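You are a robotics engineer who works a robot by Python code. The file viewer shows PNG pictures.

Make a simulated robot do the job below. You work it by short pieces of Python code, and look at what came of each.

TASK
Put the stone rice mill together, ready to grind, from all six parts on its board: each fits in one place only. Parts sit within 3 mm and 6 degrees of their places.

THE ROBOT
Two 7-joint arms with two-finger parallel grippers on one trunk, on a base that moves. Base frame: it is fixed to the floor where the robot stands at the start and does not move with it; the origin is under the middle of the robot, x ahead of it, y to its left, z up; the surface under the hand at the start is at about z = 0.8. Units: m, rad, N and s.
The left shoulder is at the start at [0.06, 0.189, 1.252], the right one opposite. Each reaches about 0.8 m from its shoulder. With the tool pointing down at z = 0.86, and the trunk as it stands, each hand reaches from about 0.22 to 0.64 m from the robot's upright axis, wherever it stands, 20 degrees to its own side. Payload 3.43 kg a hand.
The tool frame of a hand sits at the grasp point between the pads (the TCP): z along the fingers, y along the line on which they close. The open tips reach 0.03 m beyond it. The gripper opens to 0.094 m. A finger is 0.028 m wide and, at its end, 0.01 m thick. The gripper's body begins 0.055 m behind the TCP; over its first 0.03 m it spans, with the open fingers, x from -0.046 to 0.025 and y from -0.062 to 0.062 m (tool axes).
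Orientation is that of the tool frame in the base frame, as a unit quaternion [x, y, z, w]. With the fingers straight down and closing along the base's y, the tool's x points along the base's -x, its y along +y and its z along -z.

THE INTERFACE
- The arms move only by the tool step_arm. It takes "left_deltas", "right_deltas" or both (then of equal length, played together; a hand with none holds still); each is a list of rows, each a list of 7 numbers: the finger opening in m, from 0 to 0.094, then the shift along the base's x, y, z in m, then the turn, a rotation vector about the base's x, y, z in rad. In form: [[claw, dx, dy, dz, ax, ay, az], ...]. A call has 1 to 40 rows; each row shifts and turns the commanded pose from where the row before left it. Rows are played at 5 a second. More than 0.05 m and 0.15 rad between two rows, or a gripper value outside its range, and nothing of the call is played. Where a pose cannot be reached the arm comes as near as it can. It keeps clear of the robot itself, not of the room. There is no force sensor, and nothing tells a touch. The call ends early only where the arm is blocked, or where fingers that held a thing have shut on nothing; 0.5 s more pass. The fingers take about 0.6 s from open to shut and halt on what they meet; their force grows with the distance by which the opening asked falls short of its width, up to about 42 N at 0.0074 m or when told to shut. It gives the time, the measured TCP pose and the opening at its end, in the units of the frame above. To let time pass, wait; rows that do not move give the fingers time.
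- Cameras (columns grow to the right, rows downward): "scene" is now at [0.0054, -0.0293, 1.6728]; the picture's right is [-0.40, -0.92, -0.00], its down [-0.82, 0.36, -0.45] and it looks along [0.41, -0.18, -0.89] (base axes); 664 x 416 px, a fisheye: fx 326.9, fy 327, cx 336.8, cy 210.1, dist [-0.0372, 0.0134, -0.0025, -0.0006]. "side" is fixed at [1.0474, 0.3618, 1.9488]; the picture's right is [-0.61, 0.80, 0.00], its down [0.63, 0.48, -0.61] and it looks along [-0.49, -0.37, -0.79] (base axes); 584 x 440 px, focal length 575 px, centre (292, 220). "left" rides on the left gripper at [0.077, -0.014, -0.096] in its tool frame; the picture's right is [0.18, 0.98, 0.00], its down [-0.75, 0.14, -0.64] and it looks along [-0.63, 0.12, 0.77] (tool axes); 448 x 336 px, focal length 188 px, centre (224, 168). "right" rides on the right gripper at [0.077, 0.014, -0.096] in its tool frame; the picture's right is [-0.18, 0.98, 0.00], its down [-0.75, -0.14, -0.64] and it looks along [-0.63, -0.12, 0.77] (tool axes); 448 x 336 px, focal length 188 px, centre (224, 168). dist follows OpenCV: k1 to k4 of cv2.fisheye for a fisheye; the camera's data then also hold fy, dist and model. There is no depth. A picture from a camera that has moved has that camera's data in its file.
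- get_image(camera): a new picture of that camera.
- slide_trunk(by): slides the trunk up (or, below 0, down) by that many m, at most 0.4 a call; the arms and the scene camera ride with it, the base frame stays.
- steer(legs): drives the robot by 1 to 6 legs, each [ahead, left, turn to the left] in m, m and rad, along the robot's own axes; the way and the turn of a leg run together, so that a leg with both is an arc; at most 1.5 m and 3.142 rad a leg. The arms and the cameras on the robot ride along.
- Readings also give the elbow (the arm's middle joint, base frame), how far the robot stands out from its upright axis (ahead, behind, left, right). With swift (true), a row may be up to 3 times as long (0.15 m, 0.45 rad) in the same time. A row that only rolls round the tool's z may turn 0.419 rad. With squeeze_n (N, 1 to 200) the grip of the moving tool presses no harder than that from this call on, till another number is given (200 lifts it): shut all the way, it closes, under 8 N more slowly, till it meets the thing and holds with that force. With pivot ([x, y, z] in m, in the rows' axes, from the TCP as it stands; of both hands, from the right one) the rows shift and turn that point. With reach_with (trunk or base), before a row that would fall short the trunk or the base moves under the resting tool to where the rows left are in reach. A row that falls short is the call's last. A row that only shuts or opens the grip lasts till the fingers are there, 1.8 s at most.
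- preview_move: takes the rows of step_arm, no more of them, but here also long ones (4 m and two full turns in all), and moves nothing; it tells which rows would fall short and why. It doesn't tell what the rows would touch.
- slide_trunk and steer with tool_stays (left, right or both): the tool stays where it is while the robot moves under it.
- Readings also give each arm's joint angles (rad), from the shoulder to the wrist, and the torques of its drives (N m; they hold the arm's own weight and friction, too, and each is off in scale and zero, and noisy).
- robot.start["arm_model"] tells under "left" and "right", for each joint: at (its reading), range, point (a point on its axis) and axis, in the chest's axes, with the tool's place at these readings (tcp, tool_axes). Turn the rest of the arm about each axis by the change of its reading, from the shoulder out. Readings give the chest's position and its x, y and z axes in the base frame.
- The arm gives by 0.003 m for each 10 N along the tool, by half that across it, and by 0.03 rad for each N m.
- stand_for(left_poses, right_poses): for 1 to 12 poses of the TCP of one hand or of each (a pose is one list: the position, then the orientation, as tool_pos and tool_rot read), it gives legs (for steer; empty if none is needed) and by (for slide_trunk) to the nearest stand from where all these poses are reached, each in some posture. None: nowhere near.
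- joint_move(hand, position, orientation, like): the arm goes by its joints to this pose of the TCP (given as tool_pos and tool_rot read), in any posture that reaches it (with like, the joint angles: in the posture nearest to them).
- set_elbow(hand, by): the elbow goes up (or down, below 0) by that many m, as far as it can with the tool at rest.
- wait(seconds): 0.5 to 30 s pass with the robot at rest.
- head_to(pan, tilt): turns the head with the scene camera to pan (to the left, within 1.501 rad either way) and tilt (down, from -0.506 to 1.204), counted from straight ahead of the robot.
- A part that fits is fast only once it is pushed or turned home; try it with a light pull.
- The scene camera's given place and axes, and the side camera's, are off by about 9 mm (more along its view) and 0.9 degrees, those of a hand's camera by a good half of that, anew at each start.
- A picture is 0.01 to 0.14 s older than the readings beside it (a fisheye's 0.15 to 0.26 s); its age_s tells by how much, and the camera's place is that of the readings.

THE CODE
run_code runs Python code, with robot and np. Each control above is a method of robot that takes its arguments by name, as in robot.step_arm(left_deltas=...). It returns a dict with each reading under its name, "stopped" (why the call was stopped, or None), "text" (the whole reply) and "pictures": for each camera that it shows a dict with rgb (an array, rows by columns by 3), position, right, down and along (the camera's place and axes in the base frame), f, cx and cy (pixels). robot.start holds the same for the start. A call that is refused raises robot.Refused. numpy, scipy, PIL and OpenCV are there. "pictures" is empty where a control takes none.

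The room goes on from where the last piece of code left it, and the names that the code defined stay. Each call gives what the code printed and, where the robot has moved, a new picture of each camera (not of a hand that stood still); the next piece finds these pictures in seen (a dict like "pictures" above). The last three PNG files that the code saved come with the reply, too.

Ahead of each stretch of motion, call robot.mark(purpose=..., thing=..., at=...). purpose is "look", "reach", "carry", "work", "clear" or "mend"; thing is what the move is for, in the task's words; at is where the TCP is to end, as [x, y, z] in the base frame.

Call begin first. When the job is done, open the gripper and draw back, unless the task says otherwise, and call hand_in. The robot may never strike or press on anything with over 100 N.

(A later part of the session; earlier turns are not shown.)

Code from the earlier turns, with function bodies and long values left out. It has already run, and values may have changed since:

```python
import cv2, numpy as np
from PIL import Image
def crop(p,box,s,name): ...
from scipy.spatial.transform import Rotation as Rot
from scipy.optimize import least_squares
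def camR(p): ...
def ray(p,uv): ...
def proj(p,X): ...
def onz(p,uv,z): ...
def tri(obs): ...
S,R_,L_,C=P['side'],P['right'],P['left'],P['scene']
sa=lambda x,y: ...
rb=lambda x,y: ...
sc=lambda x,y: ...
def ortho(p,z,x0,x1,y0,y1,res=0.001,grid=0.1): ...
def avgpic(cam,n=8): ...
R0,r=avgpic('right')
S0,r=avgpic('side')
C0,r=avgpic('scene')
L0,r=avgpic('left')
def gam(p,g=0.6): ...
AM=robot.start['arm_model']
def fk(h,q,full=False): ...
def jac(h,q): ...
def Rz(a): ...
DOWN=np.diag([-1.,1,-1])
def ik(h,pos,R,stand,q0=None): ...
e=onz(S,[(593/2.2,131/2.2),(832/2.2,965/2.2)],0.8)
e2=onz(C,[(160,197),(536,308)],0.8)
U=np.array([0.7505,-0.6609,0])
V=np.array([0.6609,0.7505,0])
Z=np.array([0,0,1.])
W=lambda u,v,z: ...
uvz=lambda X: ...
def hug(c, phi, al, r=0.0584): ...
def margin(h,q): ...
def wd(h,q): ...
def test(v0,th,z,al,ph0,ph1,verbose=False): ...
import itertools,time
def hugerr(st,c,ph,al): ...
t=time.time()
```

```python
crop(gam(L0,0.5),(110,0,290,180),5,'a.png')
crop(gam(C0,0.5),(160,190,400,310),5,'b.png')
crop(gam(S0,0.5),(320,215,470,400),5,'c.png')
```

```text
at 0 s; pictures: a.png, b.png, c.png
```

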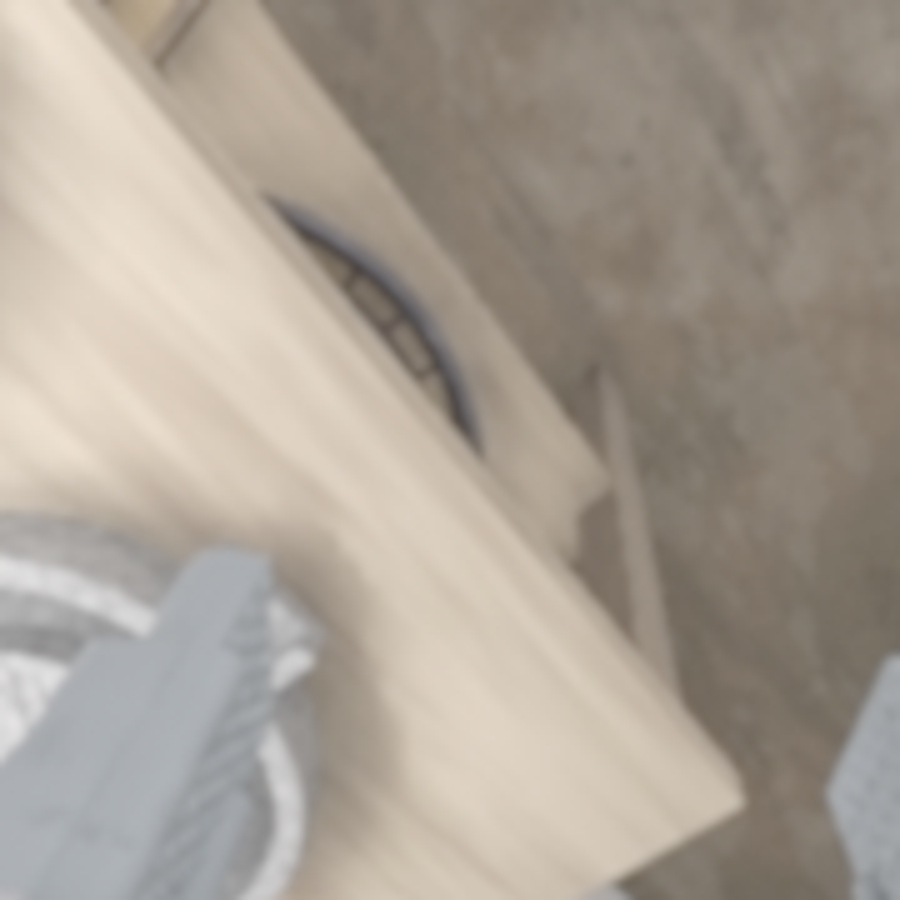

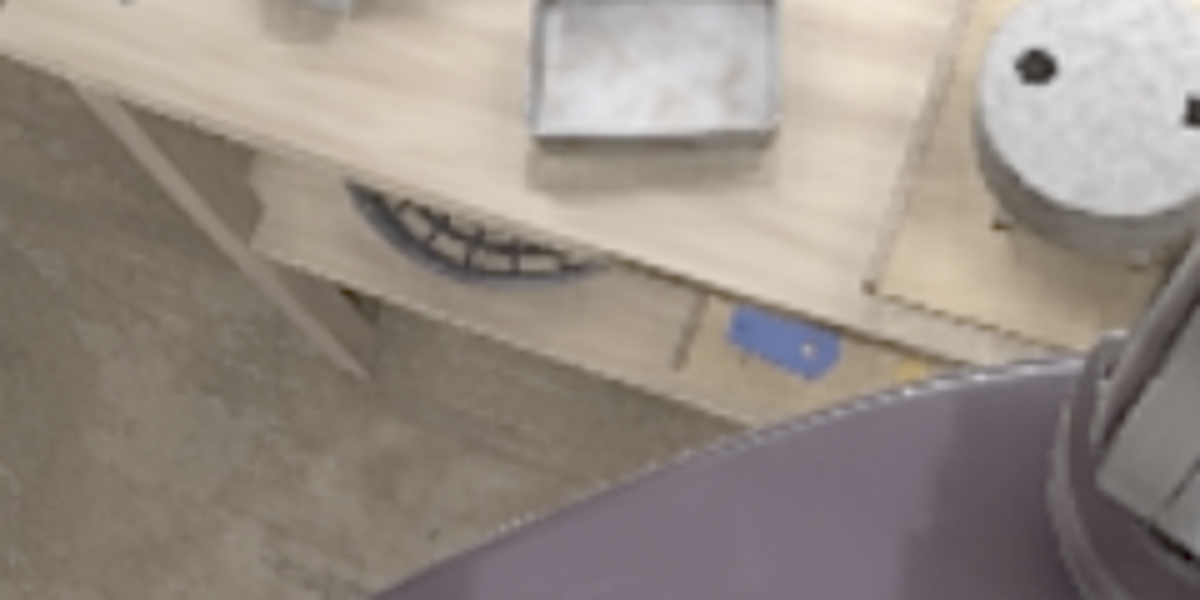

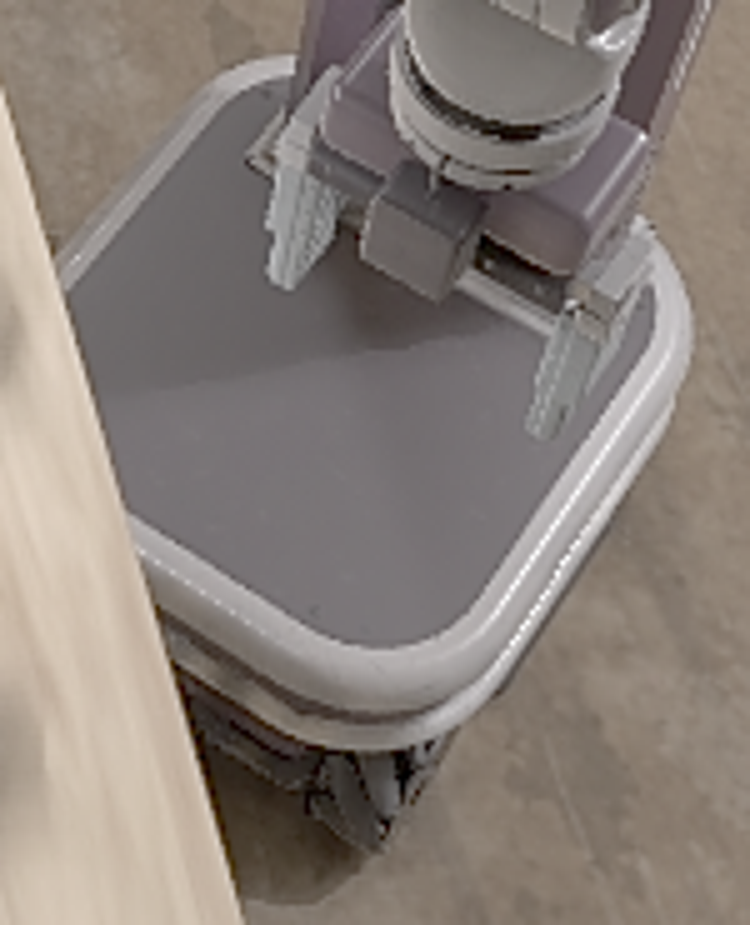

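```python
la=lambda x,y:(110+x/5,y/5); cb=lambda x,y:(160+x/5,190+y/5); s3=lambda x,y:(320+x/5,215+y/5)
for nm,a,b in [('shelf corner',la(614,483),cb(252,246)),('foot',la(604,368),cb(365,378)),('table corner',la(748,800),(160,197.5))]:
    X,e=tri([(L0,a),(C0,b)]);print(nm,uvz(X),e)
for z in (0.2,0.25,0.3):
    print(z,onz(S0,[s3(150,200),s3(560,480),s3(230,572),s3(130,180),s3(620,500),s3(230,700)],z)[:,:2].round(3).tolist())
def reach_margin(st,h,p,R):
    x,y,th,z=st; sh=np.array([x,y,z])+Rz(th)@np.array(AM[h]['point'][1])
    w=p-0.205*R[:,2]; d=(w-sh)*[1,1,0]; d/=np.linalg.norm(d)
    q,e=ik(h,p+0.12*d,R,st,[0,.6,.4,1.5,0,.5,0]); return 0.12-e
for u0,v0,th in [(0.01,0.26,-20),(0.01,0.26,-25),(0.02,0.27,-25),(0.02,0.25,-30),(0.04,0.22,-41),(0.0,0.27,-15)]:
    b=W(u0,v0,0);st=(b[0],b[1],np.radians(th),1.25)
    sm=[round(1000*reach_margin(st,'right',p,DOWN)) for p in (W(.463,-.294,.84),W(.512,-.241,.89),W(.537,.47,.89),W(.525,.513,.98),W(.55,.42,1.05))]
    print(u0,v0,th,sm,'r0',[round(1000*min(reach_margin(st,h,p,R) for h,(p,R) in hug(W(.452,-.023,.86),np.radians(ph),np.radians(60)).items())) for ph in (-20,-10,0,10)],
     'r1',[round(1000*min(reach_margin(st,h,p,R) for h,(p,R) in hug(W(.537,.47,.92),np.radians(ph),np.radians(60)).items())) for ph in (0,10,20,30)])
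```

```text
shelf corner [0.3051 0.6095 0.5081] [0.0012 0.0012]
foot [0.305  0.6189 0.1506] [0.0013 0.0013]
table corner [0.2364 0.5348 1.0129] [0.0026 0.0026]
0.2 [[-0.032, -0.191], [-0.009, 0.162], [0.187, 0.019], [-0.038, -0.213], [-0.02, 0.202], [0.264, 0.069]]
0.25 [[-0.001, -0.175], [0.021, 0.167], [0.212, 0.029], [-0.007, -0.196], [0.011, 0.206], [0.287, 0.078]]
0.3 [[0.03, -0.159], [0.052, 0.173], [0.236, 0.039], [0.024, -0.18], [0.041, 0.211], [0.309, 0.086]]
0.01 0.26 -20 [64, 75, 56, 49, 69] r0 [4, 25, 44, 62] r1 [31, 52, 74, 58]
0.01 0.26 -25 [63, 73, 44, 39, 60] r0 [14, 35, 55, 28] r1 [39, 60, 71, 49]
0.02 0.27 -25 [62, 50, 54, 48, 67] r0 [16, 37, 57, 30] r1 [46, 67, 78, 56]
0.02 0.25 -30 [70, 53, 33, 28, 52] r0 [36, 57, 77, 71] r1 [49, 69, 65, 42]
0.04 0.22 -41 [58, 87, 2, -2, 18] r0 [85, 106, 94, 79] r1 [62, 66, 44, 22]
0.0 0.27 -15 [53, 67, 67, 60, 76] r0 [-17, 4, 23, 41] r1 [18, 40, 62, 62]
at 0 s; pictures: none, as the robot has not moved
```

```python
st=robot.start
def pose(r,h): return np.array(r[h+'_tool_pos'],float),Rot.from_quat(r[h+'_tool_rot']).as_matrix()
print(st['right_tool_pos'],st['right_tool_rot'],st['right_joint angles'])
NOM={}
for h,p in (('right',R0),('left',L0)):
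    t,R=pose(st,h); NOM[h]=(R.T@(p['position']-t),R.T@camR(p)); print(h,NOM[h])
t,R=pose(st,'right')
pts=np.array([[x,y,0.03] for y in (-.047,.047) for x in (.014,-.014)])
print((proj(R0,pts@R.T+t)-[80,90])*4.5)
print(R0['position'],R_['position'],repr(R0['right']))
# side camera offset from hand camera on the board plane
for nm,a,b,z in [('washer',sa(361,200),rb(266,24),0.815),('sq',sa(468,461),rb(800,373),0.88),('rd',sa(509,651),rb(951,491),0.88),('corner1',sa(88,190),rb(80,260),0.81),('corner2',sa(880,835),rb(1190,238),0.81),('slv',sa(234,164),rb(327,296),0.89)]:
    print(nm,uvz(onz(S0,a,z)),uvz(onz(R0,b,z)))
print('pin base',uvz(onz(S0,sa(543,180),0.825)),'pin top',[uvz(onz(S0,sa(540,106),z)) for z in (0.85,0.86,0.87)])
print('hopper',[uvz(onz(S0,sa(585,257),z)) for z in (0.86,0.87,0.88)],uvz(onz(S0,sa(595,413),0.81)))
crop(S0,(195,95,285,160),14,'a.png')
```

```text
[0.2396, -0.4997, 1.0633] [-0.001, 1.0, 0.0, -0.001] [1.051, 0.344, 0.461, 1.813, 0.0, 0.522, -1.051]
right (array([ 0.0767,  0.0146, -0.0943]), array([[-0.1863, -0.7528, -0.6313],
       [ 0.9825, -0.1433, -0.119 ],
       [-0.0009, -0.6424,  0.7664]]))
left (array([ 0.0762, -0.0154, -0.0952]), array([[ 0.1845, -0.7523, -0.6325],
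       [ 0.9828,  0.1417,  0.1181],
       [ 0.0008, -0.6434,  0.7655]]))
[[357.7067 209.23  ]
 [417.3358 336.1713]
 [927.8068 110.3553]
 [924.1373 258.6031]]
[ 0.1631 -0.4853  1.1578] [ 0.1631 -0.4853  1.1578] array([0.1843, 0.9828, 0.0005])
washer [ 0.4714 -0.297   0.815 ] [ 0.4575 -0.2919  0.815 ]
sq [ 0.456  -0.0771  0.88  ] [ 0.4427 -0.0778  0.88  ]
rd [0.4558 0.018  0.88  ] [0.443  0.0125 0.88  ]
corner1 [ 0.5816 -0.331   0.81  ] [ 0.5642 -0.3268  0.81  ]
corner2 [0.3316 0.0707 0.81  ] [0.3251 0.0596 0.81  ]
slv [ 0.5221 -0.2437  0.89  ] [ 0.5054 -0.2379  0.89  ]
pin base [ 0.3971 -0.2831  0.825 ] pin top [array([ 0.3944, -0.2996,  0.85  ]), array([ 0.3958, -0.2881,  0.86  ]), array([ 0.3972, -0.2766,  0.87  ])]
hopper [array([ 0.3928, -0.1971,  0.86  ]), array([ 0.3942, -0.1865,  0.87  ]), array([ 0.3956, -0.1758,  0.88  ])] [ 0.3968 -0.1614  0.81  ]
at 0 s; pictures: a.png
```

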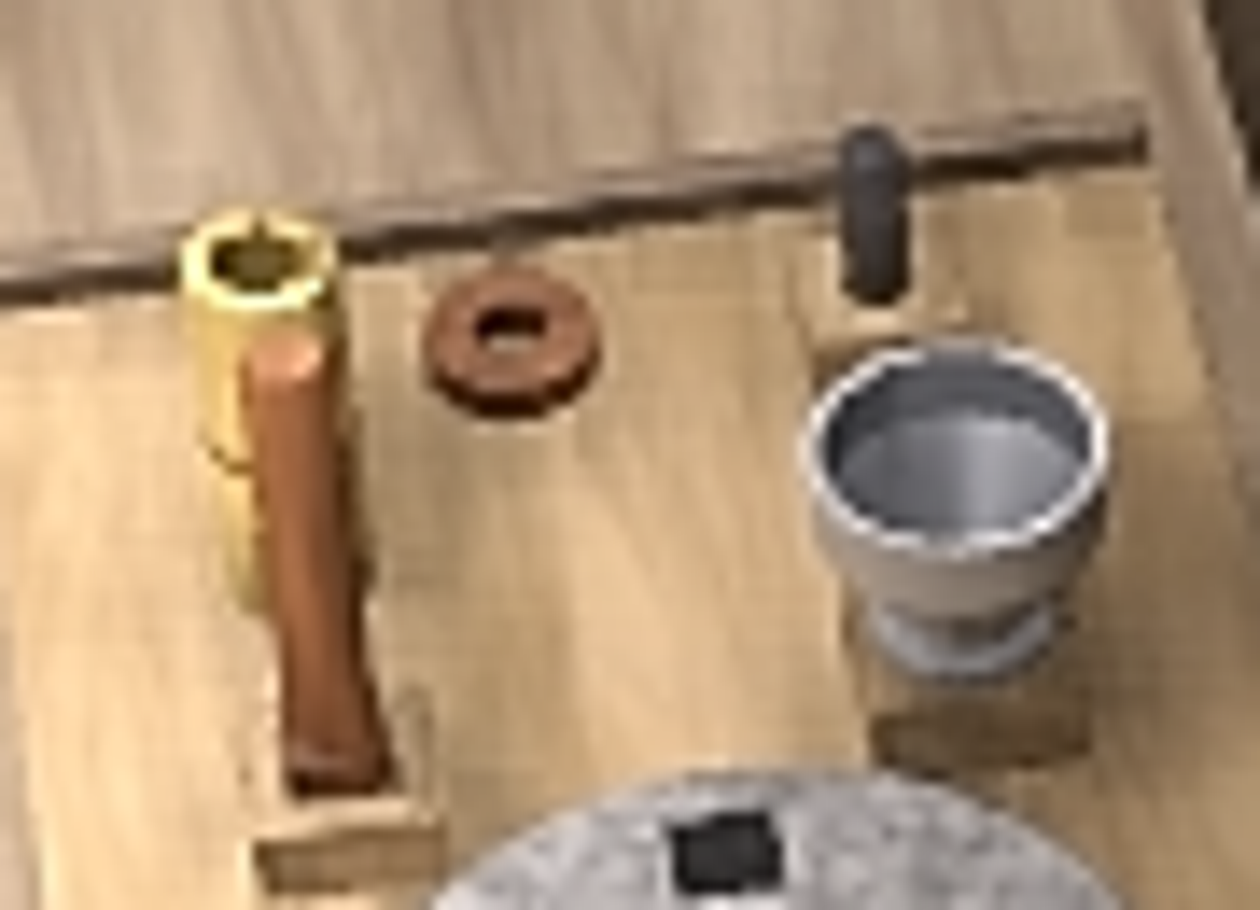

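```python
CMD={h:[pose(st,h)[0].copy(),DOWN.copy(),0.094] for h in ('left','right')}
LOG=[];VIEWS={}
def yawR(deg): return Rz(np.radians(deg))@DOWN
def dense(pts,blend):
    pts=[np.array(p,float) for p in pts]; out=[pts[0]]
    for i in range(1,len(pts)-1):
        a,b,c=pts[i-1:i+2]; la_,lc=np.linalg.norm(a-b),np.linalg.norm(c-b)
        bl=blend[i-1] if np.ndim(blend) else blend
        p0=b+(a-b)/la_*min(bl,la_*(0.5 if i>1 else 0.9)); p1=b+(c-b)/lc*min(bl,lc*(0.5 if i<len(pts)-2 else 0.9))
        for s in np.linspace(0,1,20): out.append((1-s)**2*p0+2*s*(1-s)*b+s*s*p1)
    out.append(pts[-1]); out=np.array(out)
    s=np.r_[0,np.cumsum(np.linalg.norm(np.diff(out,axis=0),axis=1)+1e-12)]
    return out,s
def prof(n,ramp=4):
    k=np.arange(n)+0.5; w=np.minimum(1,np.minimum(k,n-k)/min(ramp,n/2)); w=np.sin(w*np.pi/2)
    return np.cumsum(w)/w.sum()
def plan(h,pts,R=None,claw=None,v=0.04,blend=0.05,n=None,rs=(0,1),cs=(0,1)):
    p0,R0_,c0=CMD[h]; R=R0_ if R is None else R; claw=c0 if claw is None else claw
    D,s=dense([p0]+list(pts),blend); rv=Rot.from_matrix(R@R0_.T).as_rotvec()
    if n is None:
        n=2
        while np.diff(np.r_[0,prof(n)]).max()*max(s[-1]/v,np.linalg.norm(rv)/0.12/(rs[1]-rs[0]))>1: n+=1
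    out=[]
    for a in prof(n):
        p=np.array([np.interp(a*s[-1],s,D[:,i]) for i in range(3)])
        ar=np.clip((a-rs[0])/(rs[1]-rs[0]),0,1); ac=np.clip((a-cs[0])/(cs[1]-cs[0]),0,1)
        out.append((p,Rot.from_rotvec(rv*ar).as_matrix()@R0_,c0+(claw-c0)*ac))
    return out
def rows(h,seq):
    p,R,c=CMD[h]; out=[]
    for p1,R1,c1 in seq:
        out.append([float(np.clip(c1,0,0.094))]+list(map(float,p1-p))+list(map(float,Rot.from_matrix(R1@R.T).as_rotvec()))); p,R=p1,R1
    return out
def report(r,hs):
    print('t',r['time_s'],'stopped',r['stopped'],'chest',r['chest position'])
    for h in hs:
        p,R=pose(r,h)
        print(h,'pos',p,'-cmd mm',((p-CMD[h][0])*1000).round(1),'rot mrad',(Rot.from_matrix(R@CMD[h][1].T).as_rotvec()*1000).round(1),'gap',r[h+'_finger_gap'],'\n  q',r[h+'_joint angles'],'tau',r[h+'_joint torques'])
def play(right=None,left=None,**kw):
    global last
    seqs={h:s for h,s in (('right',right),('left',left)) if s is not None}
    r=robot.step_arm(**{h+'_deltas':rows(h,s) for h,s in seqs.items()},**kw)
    for h,s in seqs.items(): CMD[h]=[s[-1][0].copy(),s[-1][1].copy(),s[-1][2]]
    last=r; LOG.append(({k:v for k,v in r.items() if k!='pictures'},{h:list(CMD[h]) for h in CMD}))
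    report(r,seqs)
    if r['stopped']: print(r['text'])
    return r
def snap(name,cam='right',n=10):
    p,_=avgpic(cam,n)
    if cam in CMD:
        p['tcp']=pose(last,cam); p['cmd']=(CMD[cam][0].copy(),CMD[cam][1].copy()); p['gap']=last[cam+'_finger_gap']; p['q']=last[cam+'_joint angles']
        print(name,'cam in read tool',p['tcp'][1].T@(p['position']-p['tcp'][0]),'in cmd tool',p['cmd'][1].T@(p['position']-p['cmd'][0]))
    VIEWS[name]=p; return p
last=st; snap('r0'); snap('l0','left')
pin0=W(0.385,-0.283,0.862); print(pin0)
robot.mark(purpose='reach',thing='pivot pin',at=[float(pin0[0]),float(pin0[1]),0.878])
r=play(plan('right',[[pin0[0]+0.012,pin0[1]-0.003,0.965]],yawR(-41.4),0.044))
print(r['text']); p=snap('r1'); crop(p,(0,0,448,336),3,'a.png')
```

```text
r0 cam in read tool [ 0.0767  0.0146 -0.0943] in cmd tool [ 0.0765  0.0144 -0.0945]
l0 cam in read tool [ 0.0762 -0.0154 -0.0952] in cmd tool [ 0.076  -0.0156 -0.0953]
[ 0.1019 -0.4668  0.862 ]
t 3.1 stopped None chest [0.0022, -0.0016, 1.2502]
right pos [ 0.1112 -0.4686  0.9664] -cmd mm [-2.7  1.2  1.4] rot mrad [-0.5  4.5  0.6] gap 0.043 
  q [1.388, 0.417, 0.684, 1.939, -0.049, 0.101, -0.618] tau [0.04, -10.23, -7.92, -0.14, 0.04, 0.11, -0.03]
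time_s: 3.1
left_tool_pos: [0.4812, 0.1969, 1.0926]
left_tool_rot: [0.0, 1.0, 0.001, -0.001]
left_finger_gap: 0.094
left_joint angles: [0.017, 0.536, 0.232, 1.651, -0.002, 0.724, -0.017]
left_joint torques: [1.01, -12.35, -9.51, -3.61, -0.02, 0.06, -0.03]
left_elbow: [0.2757, 0.1936, 1.4774]
right_tool_pos: [0.1112, -0.4686, 0.9664]
right_tool_rot: [0.353, 0.935, -0.001, -0.002]
right_finger_gap: 0.043
right_joint angles: [1.388, 0.417, 0.684, 1.939, -0.049, 0.101, -0.618]
right_joint torques: [0.04, -10.23, -7.92, -0.14, 0.04, 0.11, -0.03]
right_elbow: [0.0991, -0.4089, 1.438]
right joints allow a turn about the tool's z of: [6.283, -5.061]
trunk travel left (down, up): [-0.824, 0.166]
robot x, y, heading: [0.002, 0.0021, -0.007]
stands out: [0.528, 0.23, 0.258, 0.521]
chest position: [0.0022, -0.0016, 1.2502]
chest axes: [[1.0, 0.0, -0.001], [0.0, 1.0, 0.0009], [0.001, -0.0009, 1.0]]
head pan, tilt: [-0.414, 1.1]
r1 cam in read tool [ 0.0757  0.0148 -0.0946] in cmd tool [ 0.0783  0.0142 -0.0962]
at 3 s; pictures: scene, right, side, a.png
```

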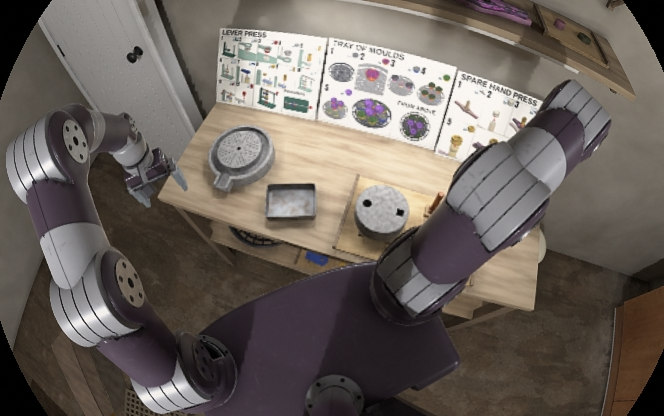

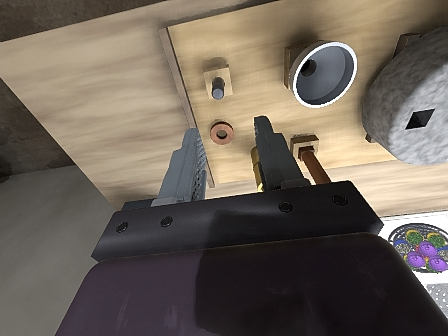

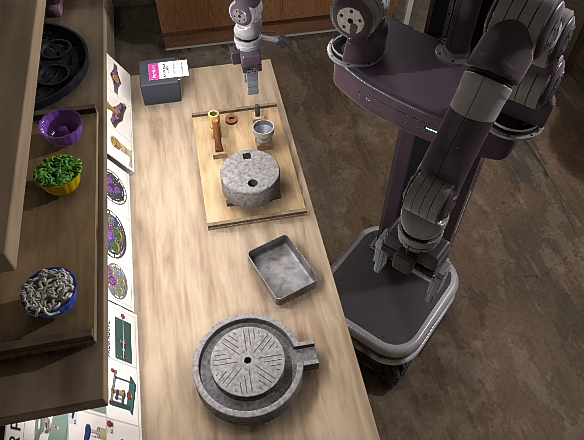

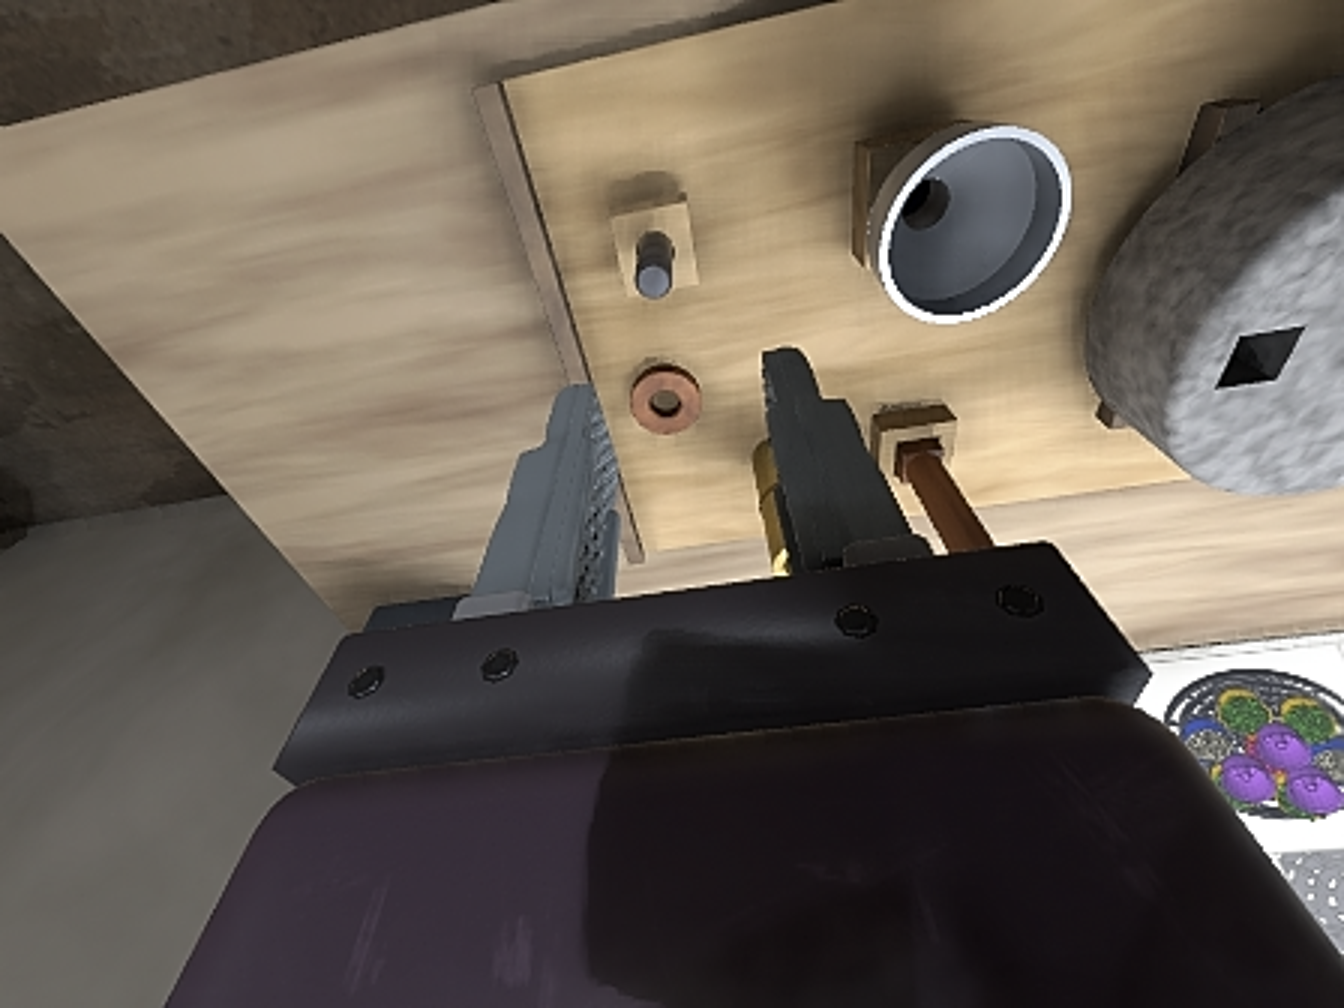

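```python
def gcrop(p,box,s,name,g=0.75,step=10,over=None):
    im=Image.fromarray(gam(p,g)).crop(box); im=np.array(im.resize((int(im.width*s),int(im.height*s)),Image.BICUBIC))
    for x in range(int(np.ceil(box[0]/step)*step),box[2],step):
        c=int((x-box[0])*s); cv2.line(im,(c,0),(c,8),(255,0,0),1); cv2.putText(im,str(x),(c+2,18),0,0.4,(255,0,0),1)
    for y in range(int(np.ceil(box[1]/step)*step),box[3],step):
        c=int((y-box[1])*s); cv2.line(im,(0,c),(8,c),(255,0,0),1); cv2.putText(im,str(y),(10,c+4),0,0.4,(255,0,0),1)
    cols=[(0,255,0),(255,0,255),(0,200,255),(255,255,0),(255,0,0)]
    for i,o in enumerate(over or []):
        for u in np.atleast_2d(o):
            if np.all(np.abs(u)<5000): cv2.circle(im,(int(((u[0]-box[0])*s-.5)*16),int(((u[1]-box[1])*s-.5)*16)),20,cols[i%5],-1,cv2.LINE_AA,4)
    Image.fromarray(im).save(name)
r0,r1=VIEWS['r0'],VIEWS['r1']
print(tri([(r0,rb(266,24)),(r1,(666/3,402/3))]), tri([(r0,rb(800,373)),(r1,(1259/3,359/3))]))
gcrop(r1,(180,55,280,155),11,'a.png'); gcrop(r1,(270,20,448,170),7,'b.png'); gcrop(r0,(170,0,290,125),9,'c.png')
print(last['pictures'].keys(), last['pictures']['right']['position'] if last['pictures'] else None, r1['position'], seen['right']['position'])
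for k in ('r0','r1'):
    p=VIEWS[k]; print(p['tcp'][1].T@camR(p))
```

```text
(array([ 0.1498, -0.5226,  0.8077]), array([0.0005, 0.0005])) (array([ 0.2838, -0.348 ,  0.8725]), array([0.0006, 0.0006]))
dict_keys([]) None [ 0.0646 -0.4074  1.0612] [ 0.0646 -0.4074  1.0612]
[[-0.1863 -0.7528 -0.6313]
 [ 0.9825 -0.1433 -0.119 ]
 [-0.0009 -0.6424  0.7664]]
[[-0.183  -0.7545 -0.6303]
 [ 0.9831 -0.1391 -0.119 ]
 [ 0.0021 -0.6414  0.7672]]
at 3 s; pictures: a.png, b.png, c.png
```

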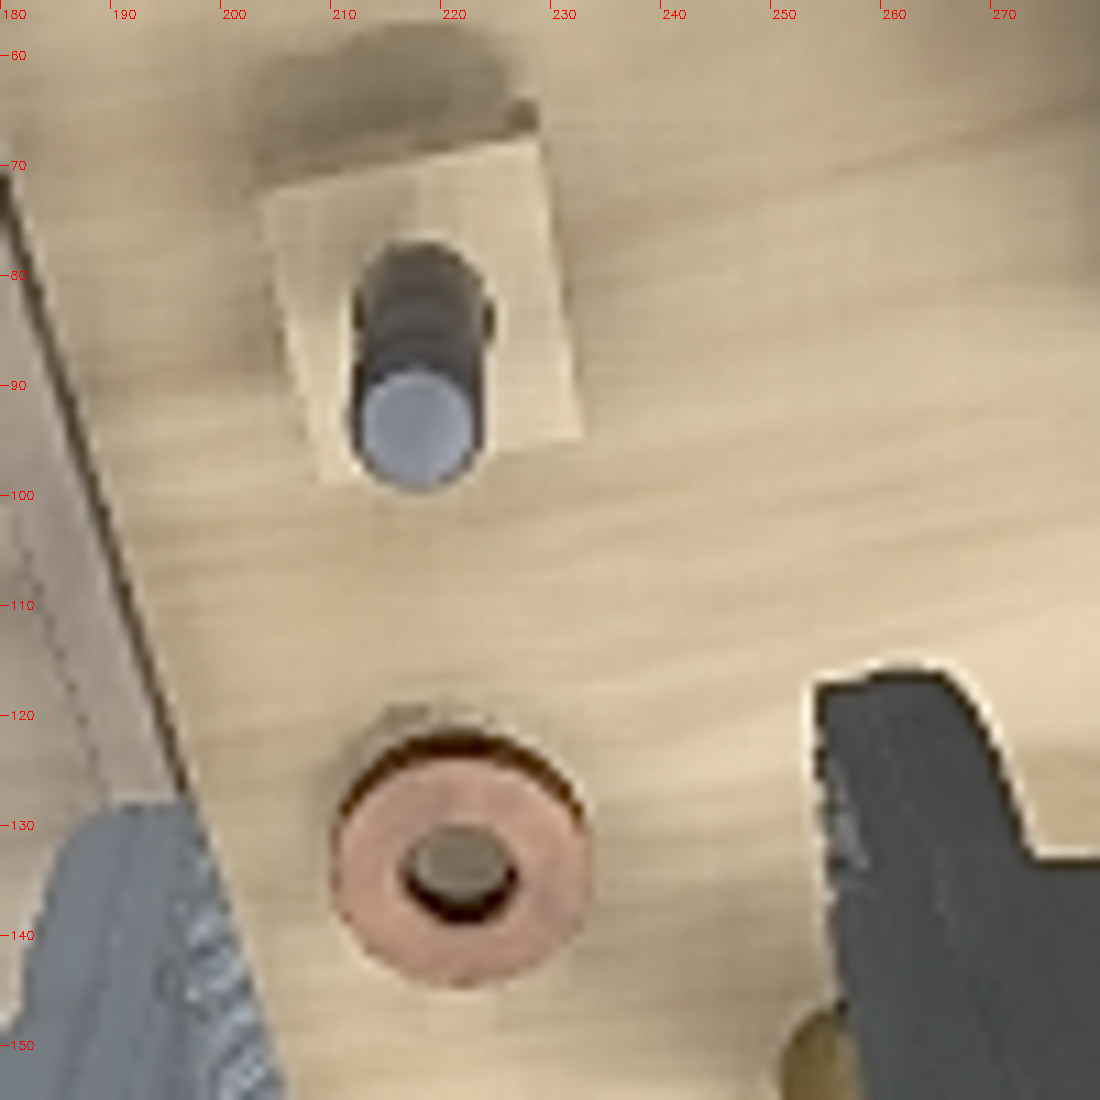

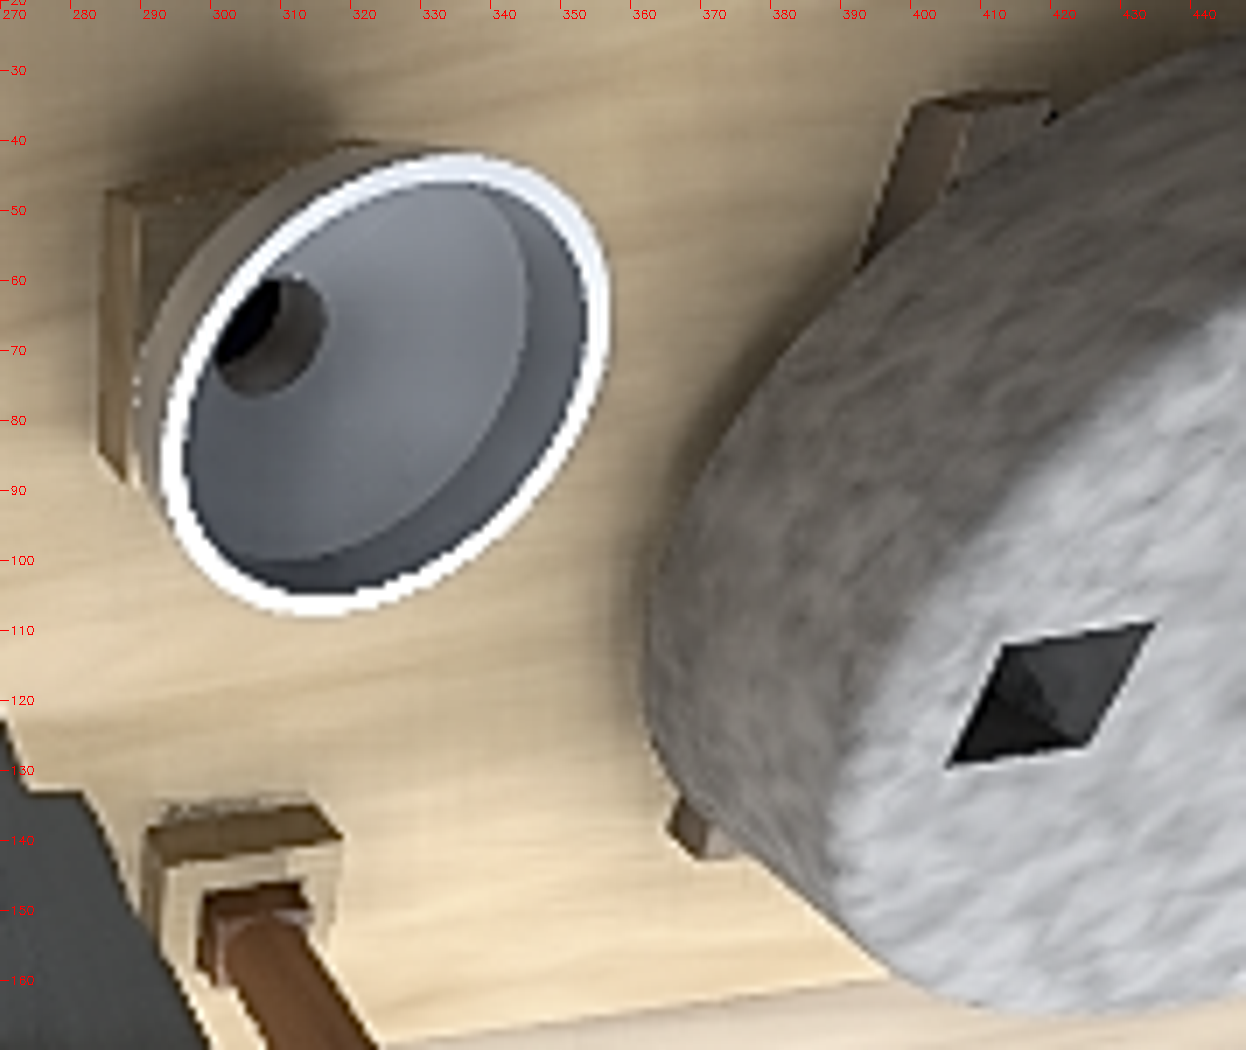

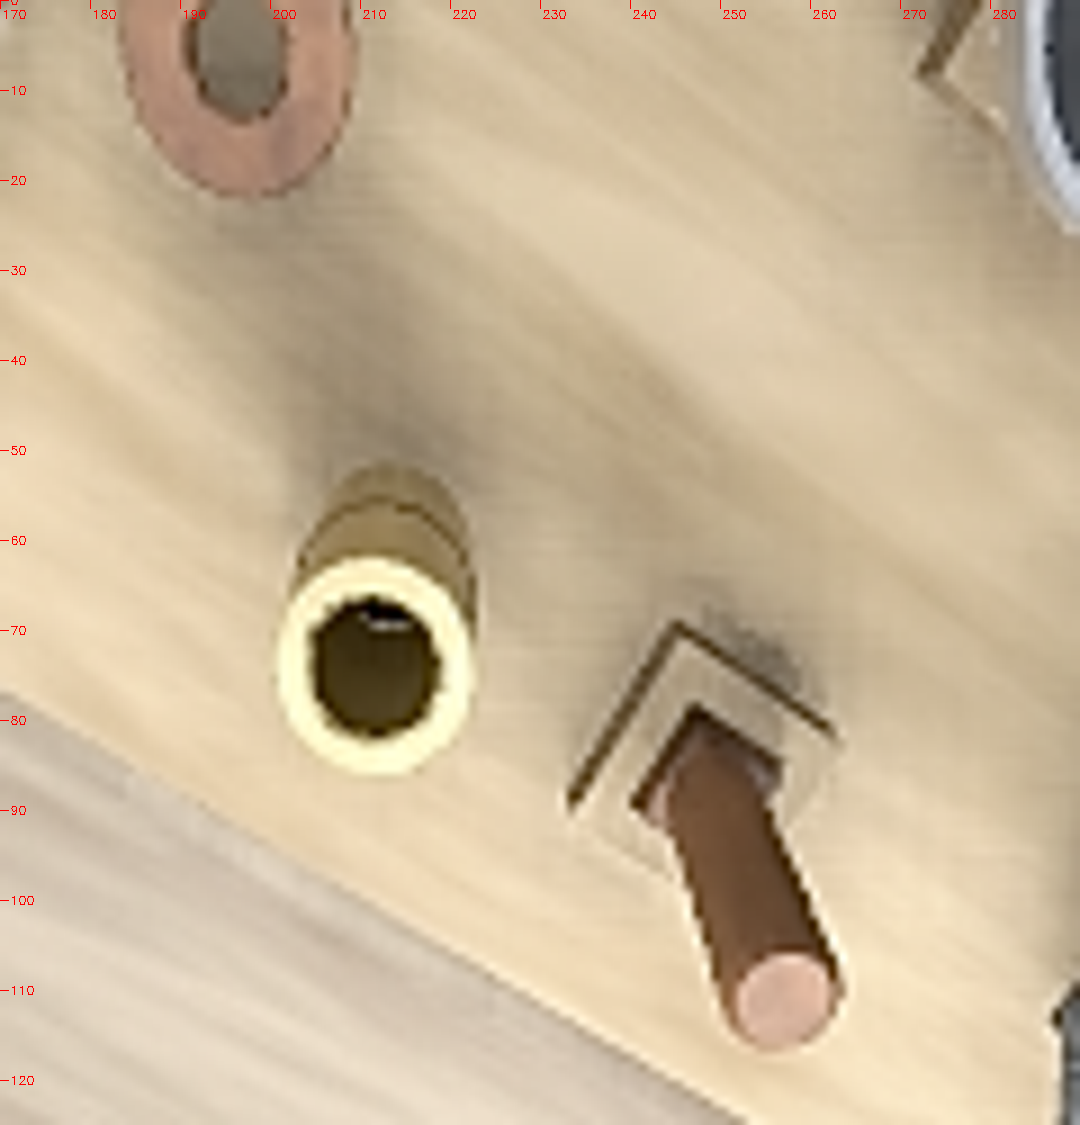

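```python
from scipy.ndimage import map_coordinates, gaussian_filter1d
VIEWS['s0']=S0;VIEWS['c0']=C0
def circ3(c,r,a0=0,a1=360,n=48):
    a=np.radians(np.linspace(a0,a1,n,endpoint=(a1-a0)<360)); return np.array(c)+r*np.c_[np.cos(a),np.sin(a),0*a]
def edges(p,uv,w=2.0,sign=0,thr=4,ch=None):
    # refine contour points uv along their normals; sign>0: brighter outwards
    t=np.gradient(uv,axis=0); nrm=np.c_[t[:,1],-t[:,0]]; nrm/=np.linalg.norm(nrm,axis=1,keepdims=True)
    if np.sum((uv-uv.mean(0))*nrm)<0: nrm=-nrm
    s=np.arange(-w-1.5,w+1.51,0.1); out=[]
    Q=uv[:,None,:]+s[None,:,None]*nrm[:,None,:]
    I=np.stack([map_coordinates(p['rgbf'][...,k],[Q[...,1]-.5,Q[...,0]-.5],order=1,mode='nearest') for k in range(3)],-1)
    G=gaussian_filter1d(I,5,axis=1,order=1)*10
    if ch is not None: g=G@np.array(ch,float)
    else: g=np.linalg.norm(G,axis=2)/1.73 if sign==0 else sign*G.mean(2)
    g[:,np.abs(s)>w]=-1e9; H,Wd=p['rgb'].shape[:2]
    for i in range(len(uv)):
        k=np.argmax(g[i])
        if g[i,k]>thr and abs(s[k])<w-0.11 and 1.5<Q[i,k,0]<Wd-1.5 and 1.5<Q[i,k,1]<H-1.5: out.append(Q[i,k])
    return np.array(out).reshape(-1,2)
def fitc(p,uv,z,r=None):
    X=np.atleast_2d(onz(p,uv,z))[:,:2]
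    A=np.c_[2*X,np.ones(len(X))];s=np.linalg.lstsq(A,(X**2).sum(1),rcond=None)[0];c=s[:2];r0=np.sqrt(s[2]+c@c)
    s=least_squares(lambda x:(np.linalg.norm(X-x[:2],axis=1)-(x[2] if r is None else r))*1000,np.r_[c,r0],loss='soft_l1',f_scale=0.2,x_scale=1e-3)
    return np.r_[s.x[:2],z],(s.x[2] if r is None else r),np.std(s.fun)
def trace(p,clicks,z,w=1.5,sign=0,arc=(0,360),n=48,ch=None,r=None):
    c,rr,_=fitc(p,np.array(clicks,float),z,r)
    for it in range(2):
        e=edges(p,proj(p,circ3(c,rr,*arc,n)),w if it==0 else min(w,1.0),sign,ch=ch); c,rr,sd=fitc(p,e,z,r)
    return e
MOUNT={'r':(np.array([0.0765,0.0145,-0.0952]),Rot.from_matrix([VIEWS[k]['tcp'][1].T@camR(VIEWS[k]) for k in ('r0','r1')]).mean().as_matrix()),'l':(np.array([0.0765,-0.0145,-0.0952]),NOM['left'][1])}
PAR={};PRI={};PTS={};CIR={};TPT={}
def par(name,val,sig=None):
    PAR[name]=np.atleast_1d(np.array(val,float))
    if sig is not None: PRI[name]=(PAR[name].copy(),np.array(sig,float))
for k,s in (('r',(.003,.005)),('l',(.003,.005)),('s',(.008,.012)),('c',(.008,.012))): par('m_'+k,np.zeros(6),[s[0]]*3+[s[1]]*3)
def cam(name,A=None):
    A=PAR if A is None else A; p=VIEWS[name]
    if '_R' not in p: p['_R']=camR(p)
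    m=A['m_'+name[0]]+A.get('v_'+name,0)
    R=p['_R']@Rot.from_rotvec(m[3:]).as_matrix(); q=dict(p); q.update(position=p['position']+p['_R']@m[:3],right=R[:,0],down=R[:,1],along=R[:,2],_R=R); return q
def camR(p):
    if '_R' in p: return p['_R']
    M=np.stack([p['right'],p['down'],p['along']],1); U_,S_,Vt=np.linalg.svd(M); return U_@Vt
def tcam(name,A=None):
    A=PAR if A is None else A; t,R0_=MOUNT[name[0]]; m=A['m_'+name[0]]
    R=R0_@Rot.from_rotvec(m[3:]).as_matrix(); q=dict(VIEWS[name]); q.update(position=t+R0_@m[:3],right=R[:,0],down=R[:,1],along=R[:,2],_R=R); return q
def tool(name,A=None):
    c,t=cam(name,A),tcam(name,A); R=c['_R']@t['_R'].T; return c['position']-R@t['position'],R
VS=[.0004]*3+[.0015]*3
def addpt(name,view,uv):
    PTS.setdefault(name,{})[view]=np.array(uv,float)
    if view[0] in 'rl' and 'v_'+view not in PAR: par('v_'+view,np.zeros(6),VS)
    if len(PTS[name])>=2 and 'p_'+name not in PAR: par('p_'+name,tri([(cam(v),u) for v,u in PTS[name].items()])[0])
def addc(axis,zn,rn,view,e,z=None):
    CIR[(axis,zn,rn,view)]=e
    if view[0] in 'rl' and 'v_'+view not in PAR: par('v_'+view,np.zeros(6),VS)
    if 'z_'+zn not in PAR: par('z_'+zn,z,0.02)
    c,r,_=fitc(cam(view),e,PAR['z_'+zn][0])
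    if 'a_'+axis not in PAR: par('a_'+axis,c[:2])
    if 'r_'+rn not in PAR: par('r_'+rn,r)
EXTRA={}
def resid(A,det=False):
    cs={};out={}
    def cv(v):
        if v not in cs: cs[v]=cam(v,A)
        return cs[v]
    for n,o in PTS.items():
        if 'p_'+n in A:
            for v,u in o.items(): out[(n,v)]=(proj(cv(v),A['p_'+n])[0]-u)/0.35
    for (a,zn,rn,v),e in CIR.items():
        c=cv(v);X=np.atleast_2d(onz(c,e,A['z_'+zn][0]));d=np.linalg.norm(X-c['position'],axis=1)
        out[(a,zn,rn,v)]=(np.linalg.norm(X[:,:2]-A['a_'+a],axis=1)-A['r_'+rn][0])/d*c['f']/(0.25*max(1,np.sqrt(len(e)/8)))
    for k,f in EXTRA.items(): out[k]=np.atleast_1d(f(A))
    for k,(m,s) in PRI.items(): out['prior '+k]=(A[k]-m)/s
    return out if det else np.concatenate(list(out.values()))
def solve(keys=None,show=1.5):
    global SD
    keys=list(PAR) if keys is None else keys; ix=np.r_[0,np.cumsum([len(PAR[k]) for k in keys])]
    un=lambda x:{**PAR,**{k:x[ix[i]:ix[i+1]]*1e-3+PAR[k] for i,k in enumerate(keys)}}
    s=least_squares(lambda x:resid(un(x-1000)),np.full(ix[-1],1000.),loss='soft_l1',f_scale=2,max_nfev=15,ftol=1e-5)
    PAR.update(un(s.x-1000)); sd=np.sqrt(np.diag(np.linalg.pinv(s.jac.T@s.jac))); SD={k:sd[ix[i]:ix[i+1]] for i,k in enumerate(keys)}
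    print('cost',round(s.cost,1),len(s.fun),{k:round(float(np.sqrt(np.mean(v**2))),1) for k,v in resid(PAR,True).items() if np.sqrt(np.mean(v**2))>show})
def showp(*pre):
    for k in PAR:
        if k.startswith(pre): print(k,(PAR[k]*1000).round(1),'+-',SD.get(k,np.zeros(1)).round(1))
A_=lambda x,y:(180+x/11,55+y/11);B_=lambda x,y:(270+x/7,20+y/7);C_=lambda x,y:(170+x/9,y/9);S_=lambda x,y:(195+x/14,95+y/14)
for n,a,b,s in [('sq1',rb(804,335),B_(1002,645),S_(776,812)),('sq2',rb(839,364),B_(1156,622),S_(784,866)),('sq3',rb(795,411),B_(1087,747),S_(678,872)),('sq4',rb(760,382),B_(945,768),S_(668,818))]:
    addpt(n,'r0',a);addpt(n,'r1',b)
addpt('ph1','r0',C_(680,637));addpt('ph1','r1',B_(162,868))
addpt('ph2','r0',C_(843,743));addpt('ph2','r1',B_(345,837))
addc('washer','washer','wo','r0',trace(cam('r0'),[C_(120,40),C_(250,198),C_(358,40),C_(150,145)],0.808,ch=(0,1,0)),0.808)
addc('washer','washer','wo','r1',trace(cam('r1'),[A_(331,870),A_(462,988),A_(594,870),A_(460,756)],0.808,ch=(-1,1.3,0),arc=(-150,50)))
addc('washer','washer','wi','r0',trace(cam('r0'),[C_(185,40),C_(240,124),C_(290,40),C_(200,100)],0.808,ch=(1,0,0)))
addc('washer','washer','wi','r1',trace(cam('r1'),[A_(403,872),A_(462,925),A_(520,872),A_(460,823)],0.808,ch=(1,0,0)))
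addc('hop','hop','hi','r1',trace(cam('r1'),[B_(183,460),B_(310,593),B_(588,310),B_(450,182)],0.865,sign=1),0.865)
addc('hop','hop','hi','r0',trace(cam('r0'),[rb(624,20),rb(690,107),rb(800,20),rb(760,78)],0.865,sign=1))
addc('hop','hop','his','s0',trace(cam('s0'),[S_(822,450),S_(960,352),S_(1095,440),S_(950,538)],0.87,sign=1))
addc('slv','slv','si','r0',trace(cam('r0'),[C_(310,670),C_(375,597),C_(440,665),C_(375,740)],0.885,sign=1),0.885)
addc('slv','slv','sis','s0',trace(cam('s0'),[S_(208,262),S_(260,228),S_(312,260),S_(260,293)],0.89,sign=1))
addc('feed0','run0','feed','r0',trace(cam('r0'),[rb(919,500),rb(965,464),rb(984,482),rb(938,519)],0.873,sign=1),0.873)
addc('feed0','run0','feeds','s0',trace(cam('s0'),[sa(475,651),sa(509,624),sa(543,651),sa(509,678)],0.88,sign=1))
addc('feed0','run0','feedc','c0',trace(cam('c0'),[(363,203.5),(367,199.5),(371.5,203.5),(367,207)],0.88,sign=1))
addpt('sqc','r0',rb(799.7,373));addpt('sqc','r1',B_(1045,698));addpt('sqc','s0',sa(468,461));addpt('sqc','c0',(190+1051/5,110+513/5))
addpt('pegtop','r0',C_(785,1000));addpt('pegtop','s0',S_(287,360))
addpt('pintop','r1',A_(418,430));addpt('pintop','s0',S_(873,146))
addpt('wc','r1',A_(461.5,873));addpt('wc','s0',S_(511,331));addpt('wc','r0',C_(238,48))
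EXTRA['sqz']=lambda A:np.array([A['p_sq%d'%i][2]-A['z_run0'][0] for i in (1,2,3,4)])/0.0003
# fingertip inner corners, tool frame
par('tip',[0.0135,0.03,0.0],[0.002,0.0007,0.0005])
TPT={('r0',-1):(80+390/4.5,90+195/4.5),('r0',1):(80+940/4.5,90+95/4.5),('r1',-1):A_(188,803),('r1',1):A_(814,684)}
EXTRA['tips']=lambda A:np.concatenate([(proj(tcam(v,A),[A['tip'][0],s*(VIEWS[v]['gap']/2+A['tip'][2]),A['tip'][1]])[0]-u)/0.4 for (v,s),u in TPT.items()])
t=time.time();solve();print(time.time()-t);showp('')
```

```text
cost 35.9 617 {}
0.7490541934967041
m_r [-3.5  3.5 -4.7  5.2 -1.   3.1] +- [0.7 1.3 1.4 3.5 4.1 3. ]
m_l [0. 0. 0. 0. 0. 0.] +- [3. 3. 3. 5. 5. 5.]
m_s [2.4 3.8 2.2 0.5 6.3 4.7] +- [6.1 6.3 6.2 4.  4.4 5.8]
m_c [ 3.4  5.8 -0.7 -6.9  4.2  2.5] +- [6.6 7.  6.7 7.8 7.4 8.6]
v_r0 [-0.1  0.2 -0.3 -0.   0.  -0.9] +- [0.4 0.4 0.4 1.4 1.3 1.4]
v_r1 [ 0.2 -0.2  0.2  0.7  0.3  0.4] +- [0.4 0.4 0.4 1.5 1.4 1.4]
p_sq1 [ 269.2 -350.   874.6] +- [1.3 0.9 2.1]
p_sq2 [ 282.9 -334.6  874.7] +- [1.3 1.  2.1]
p_sq3 [ 298.3 -348.4  874.7] +- [1.3 1.  2.1]
p_sq4 [ 284.2 -363.7  874.8] +- [1.3 0.9 2.1]
p_ph1 [ 242.2 -467.   817. ] +- [1.4 1.  2.7]
p_ph2 [ 267.  -437.6  817. ] +- [1.5 1.  2.8]
z_washer [809.6] +- [2.2]
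a_washer [ 147.1 -525.7] +- [1.2 1.1]
r_wo [18.8] +- [0.2]
r_wi [8.4] +- [0.1]
z_hop [869.2] +- [1.9]
a_hop [ 168.1 -387.9] +- [1.  0.8]
r_hi [26.5] +- [0.1]
r_his [25.5] +- [0.3]
z_slv [885.4] +- [2.1]
a_slv [ 222.4 -517.3] +- [1.2 0.8]
r_si [10.1] +- [0.2]
r_sis [9.1] +- [0.3]
z_run0 [874.7] +- [2.]
a_feed0 [ 346.2 -278.8] +- [1.3 1.3]
r_feed [12.5] +- [0.2]
r_feeds [12.3] +- [0.2]
r_feedc [11.7] +- [0.3]
p_sqc [ 283.1 -349.5  875.3] +- [1.3 1.  2. ]
p_pegtop [ 269.1 -463.8  923.4] +- [1.3 0.8 2.1]
p_pintop [  97.9 -467.7  854.8] +- [1.1 1.1 2.6]
p_wc [ 146.7 -525.5  809.3] +- [1.2 1.2 2.5]
tip [14.2 30.4  0.2] +- [1.2 0.7 0.3]
at 3 s; pictures: none, as the robot has not moved
```

```python
c=cam('r1');print('pin dia',np.linalg.norm(np.diff(onz(c,[A_(350,420),A_(488,410)],0.852),axis=0)),'top',np.linalg.norm(np.diff(onz(c,[A_(360,432),A_(475,428)],0.855),axis=0)))
c=cam('r0');print('peg top dia',np.linalg.norm(np.diff(onz(c,[C_(737,1015),C_(838,985)],0.923),axis=0)),np.linalg.norm(np.diff(onz(c,[C_(722,1005),C_(842,970)],0.92),axis=0)))
print(tool('r0')[0],tool('r1')[0])
robot.mark(purpose='reach',thing='pivot pin',at=[0.098,-0.468,0.87])
off=np.array([-0.002,0.001,0.001])
r=play(plan('right',[np.array([0.0979,-0.4677,0.897])-off],claw=0.036,v=0.03))
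p=snap('r2'); gcrop(p,(170,60,290,170),9,'a.png'); gcrop(p,(270,20,448,190),6,'b.png')
```

```text
pin dia 0.014040911041692852 top 0.011558654835015194
peg top dia 0.015151949492757047 0.01812435847932311
[ 0.2394 -0.4998  1.0628] [ 0.1121 -0.4686  0.9654]
t 4.4 stopped None chest [0.0011, -0.0014, 1.2489]
right pos [ 0.098  -0.4675  0.8967] -cmd mm [-1.9  1.2  0.7] rot mrad [0.7 1.9 1.3] gap 0.0368 
  q [1.438, 0.553, 0.869, 1.717, -0.003, 0.002, -0.714] tau [0.22, -10.62, -7.2, 0.08, 0.05, 0.0, -0.07]
r2 cam in read tool [ 0.0781  0.0153 -0.0967] in cmd tool [ 0.0801  0.015  -0.0975]
at 4 s; pictures: scene, right, side, a.png, b.png
```

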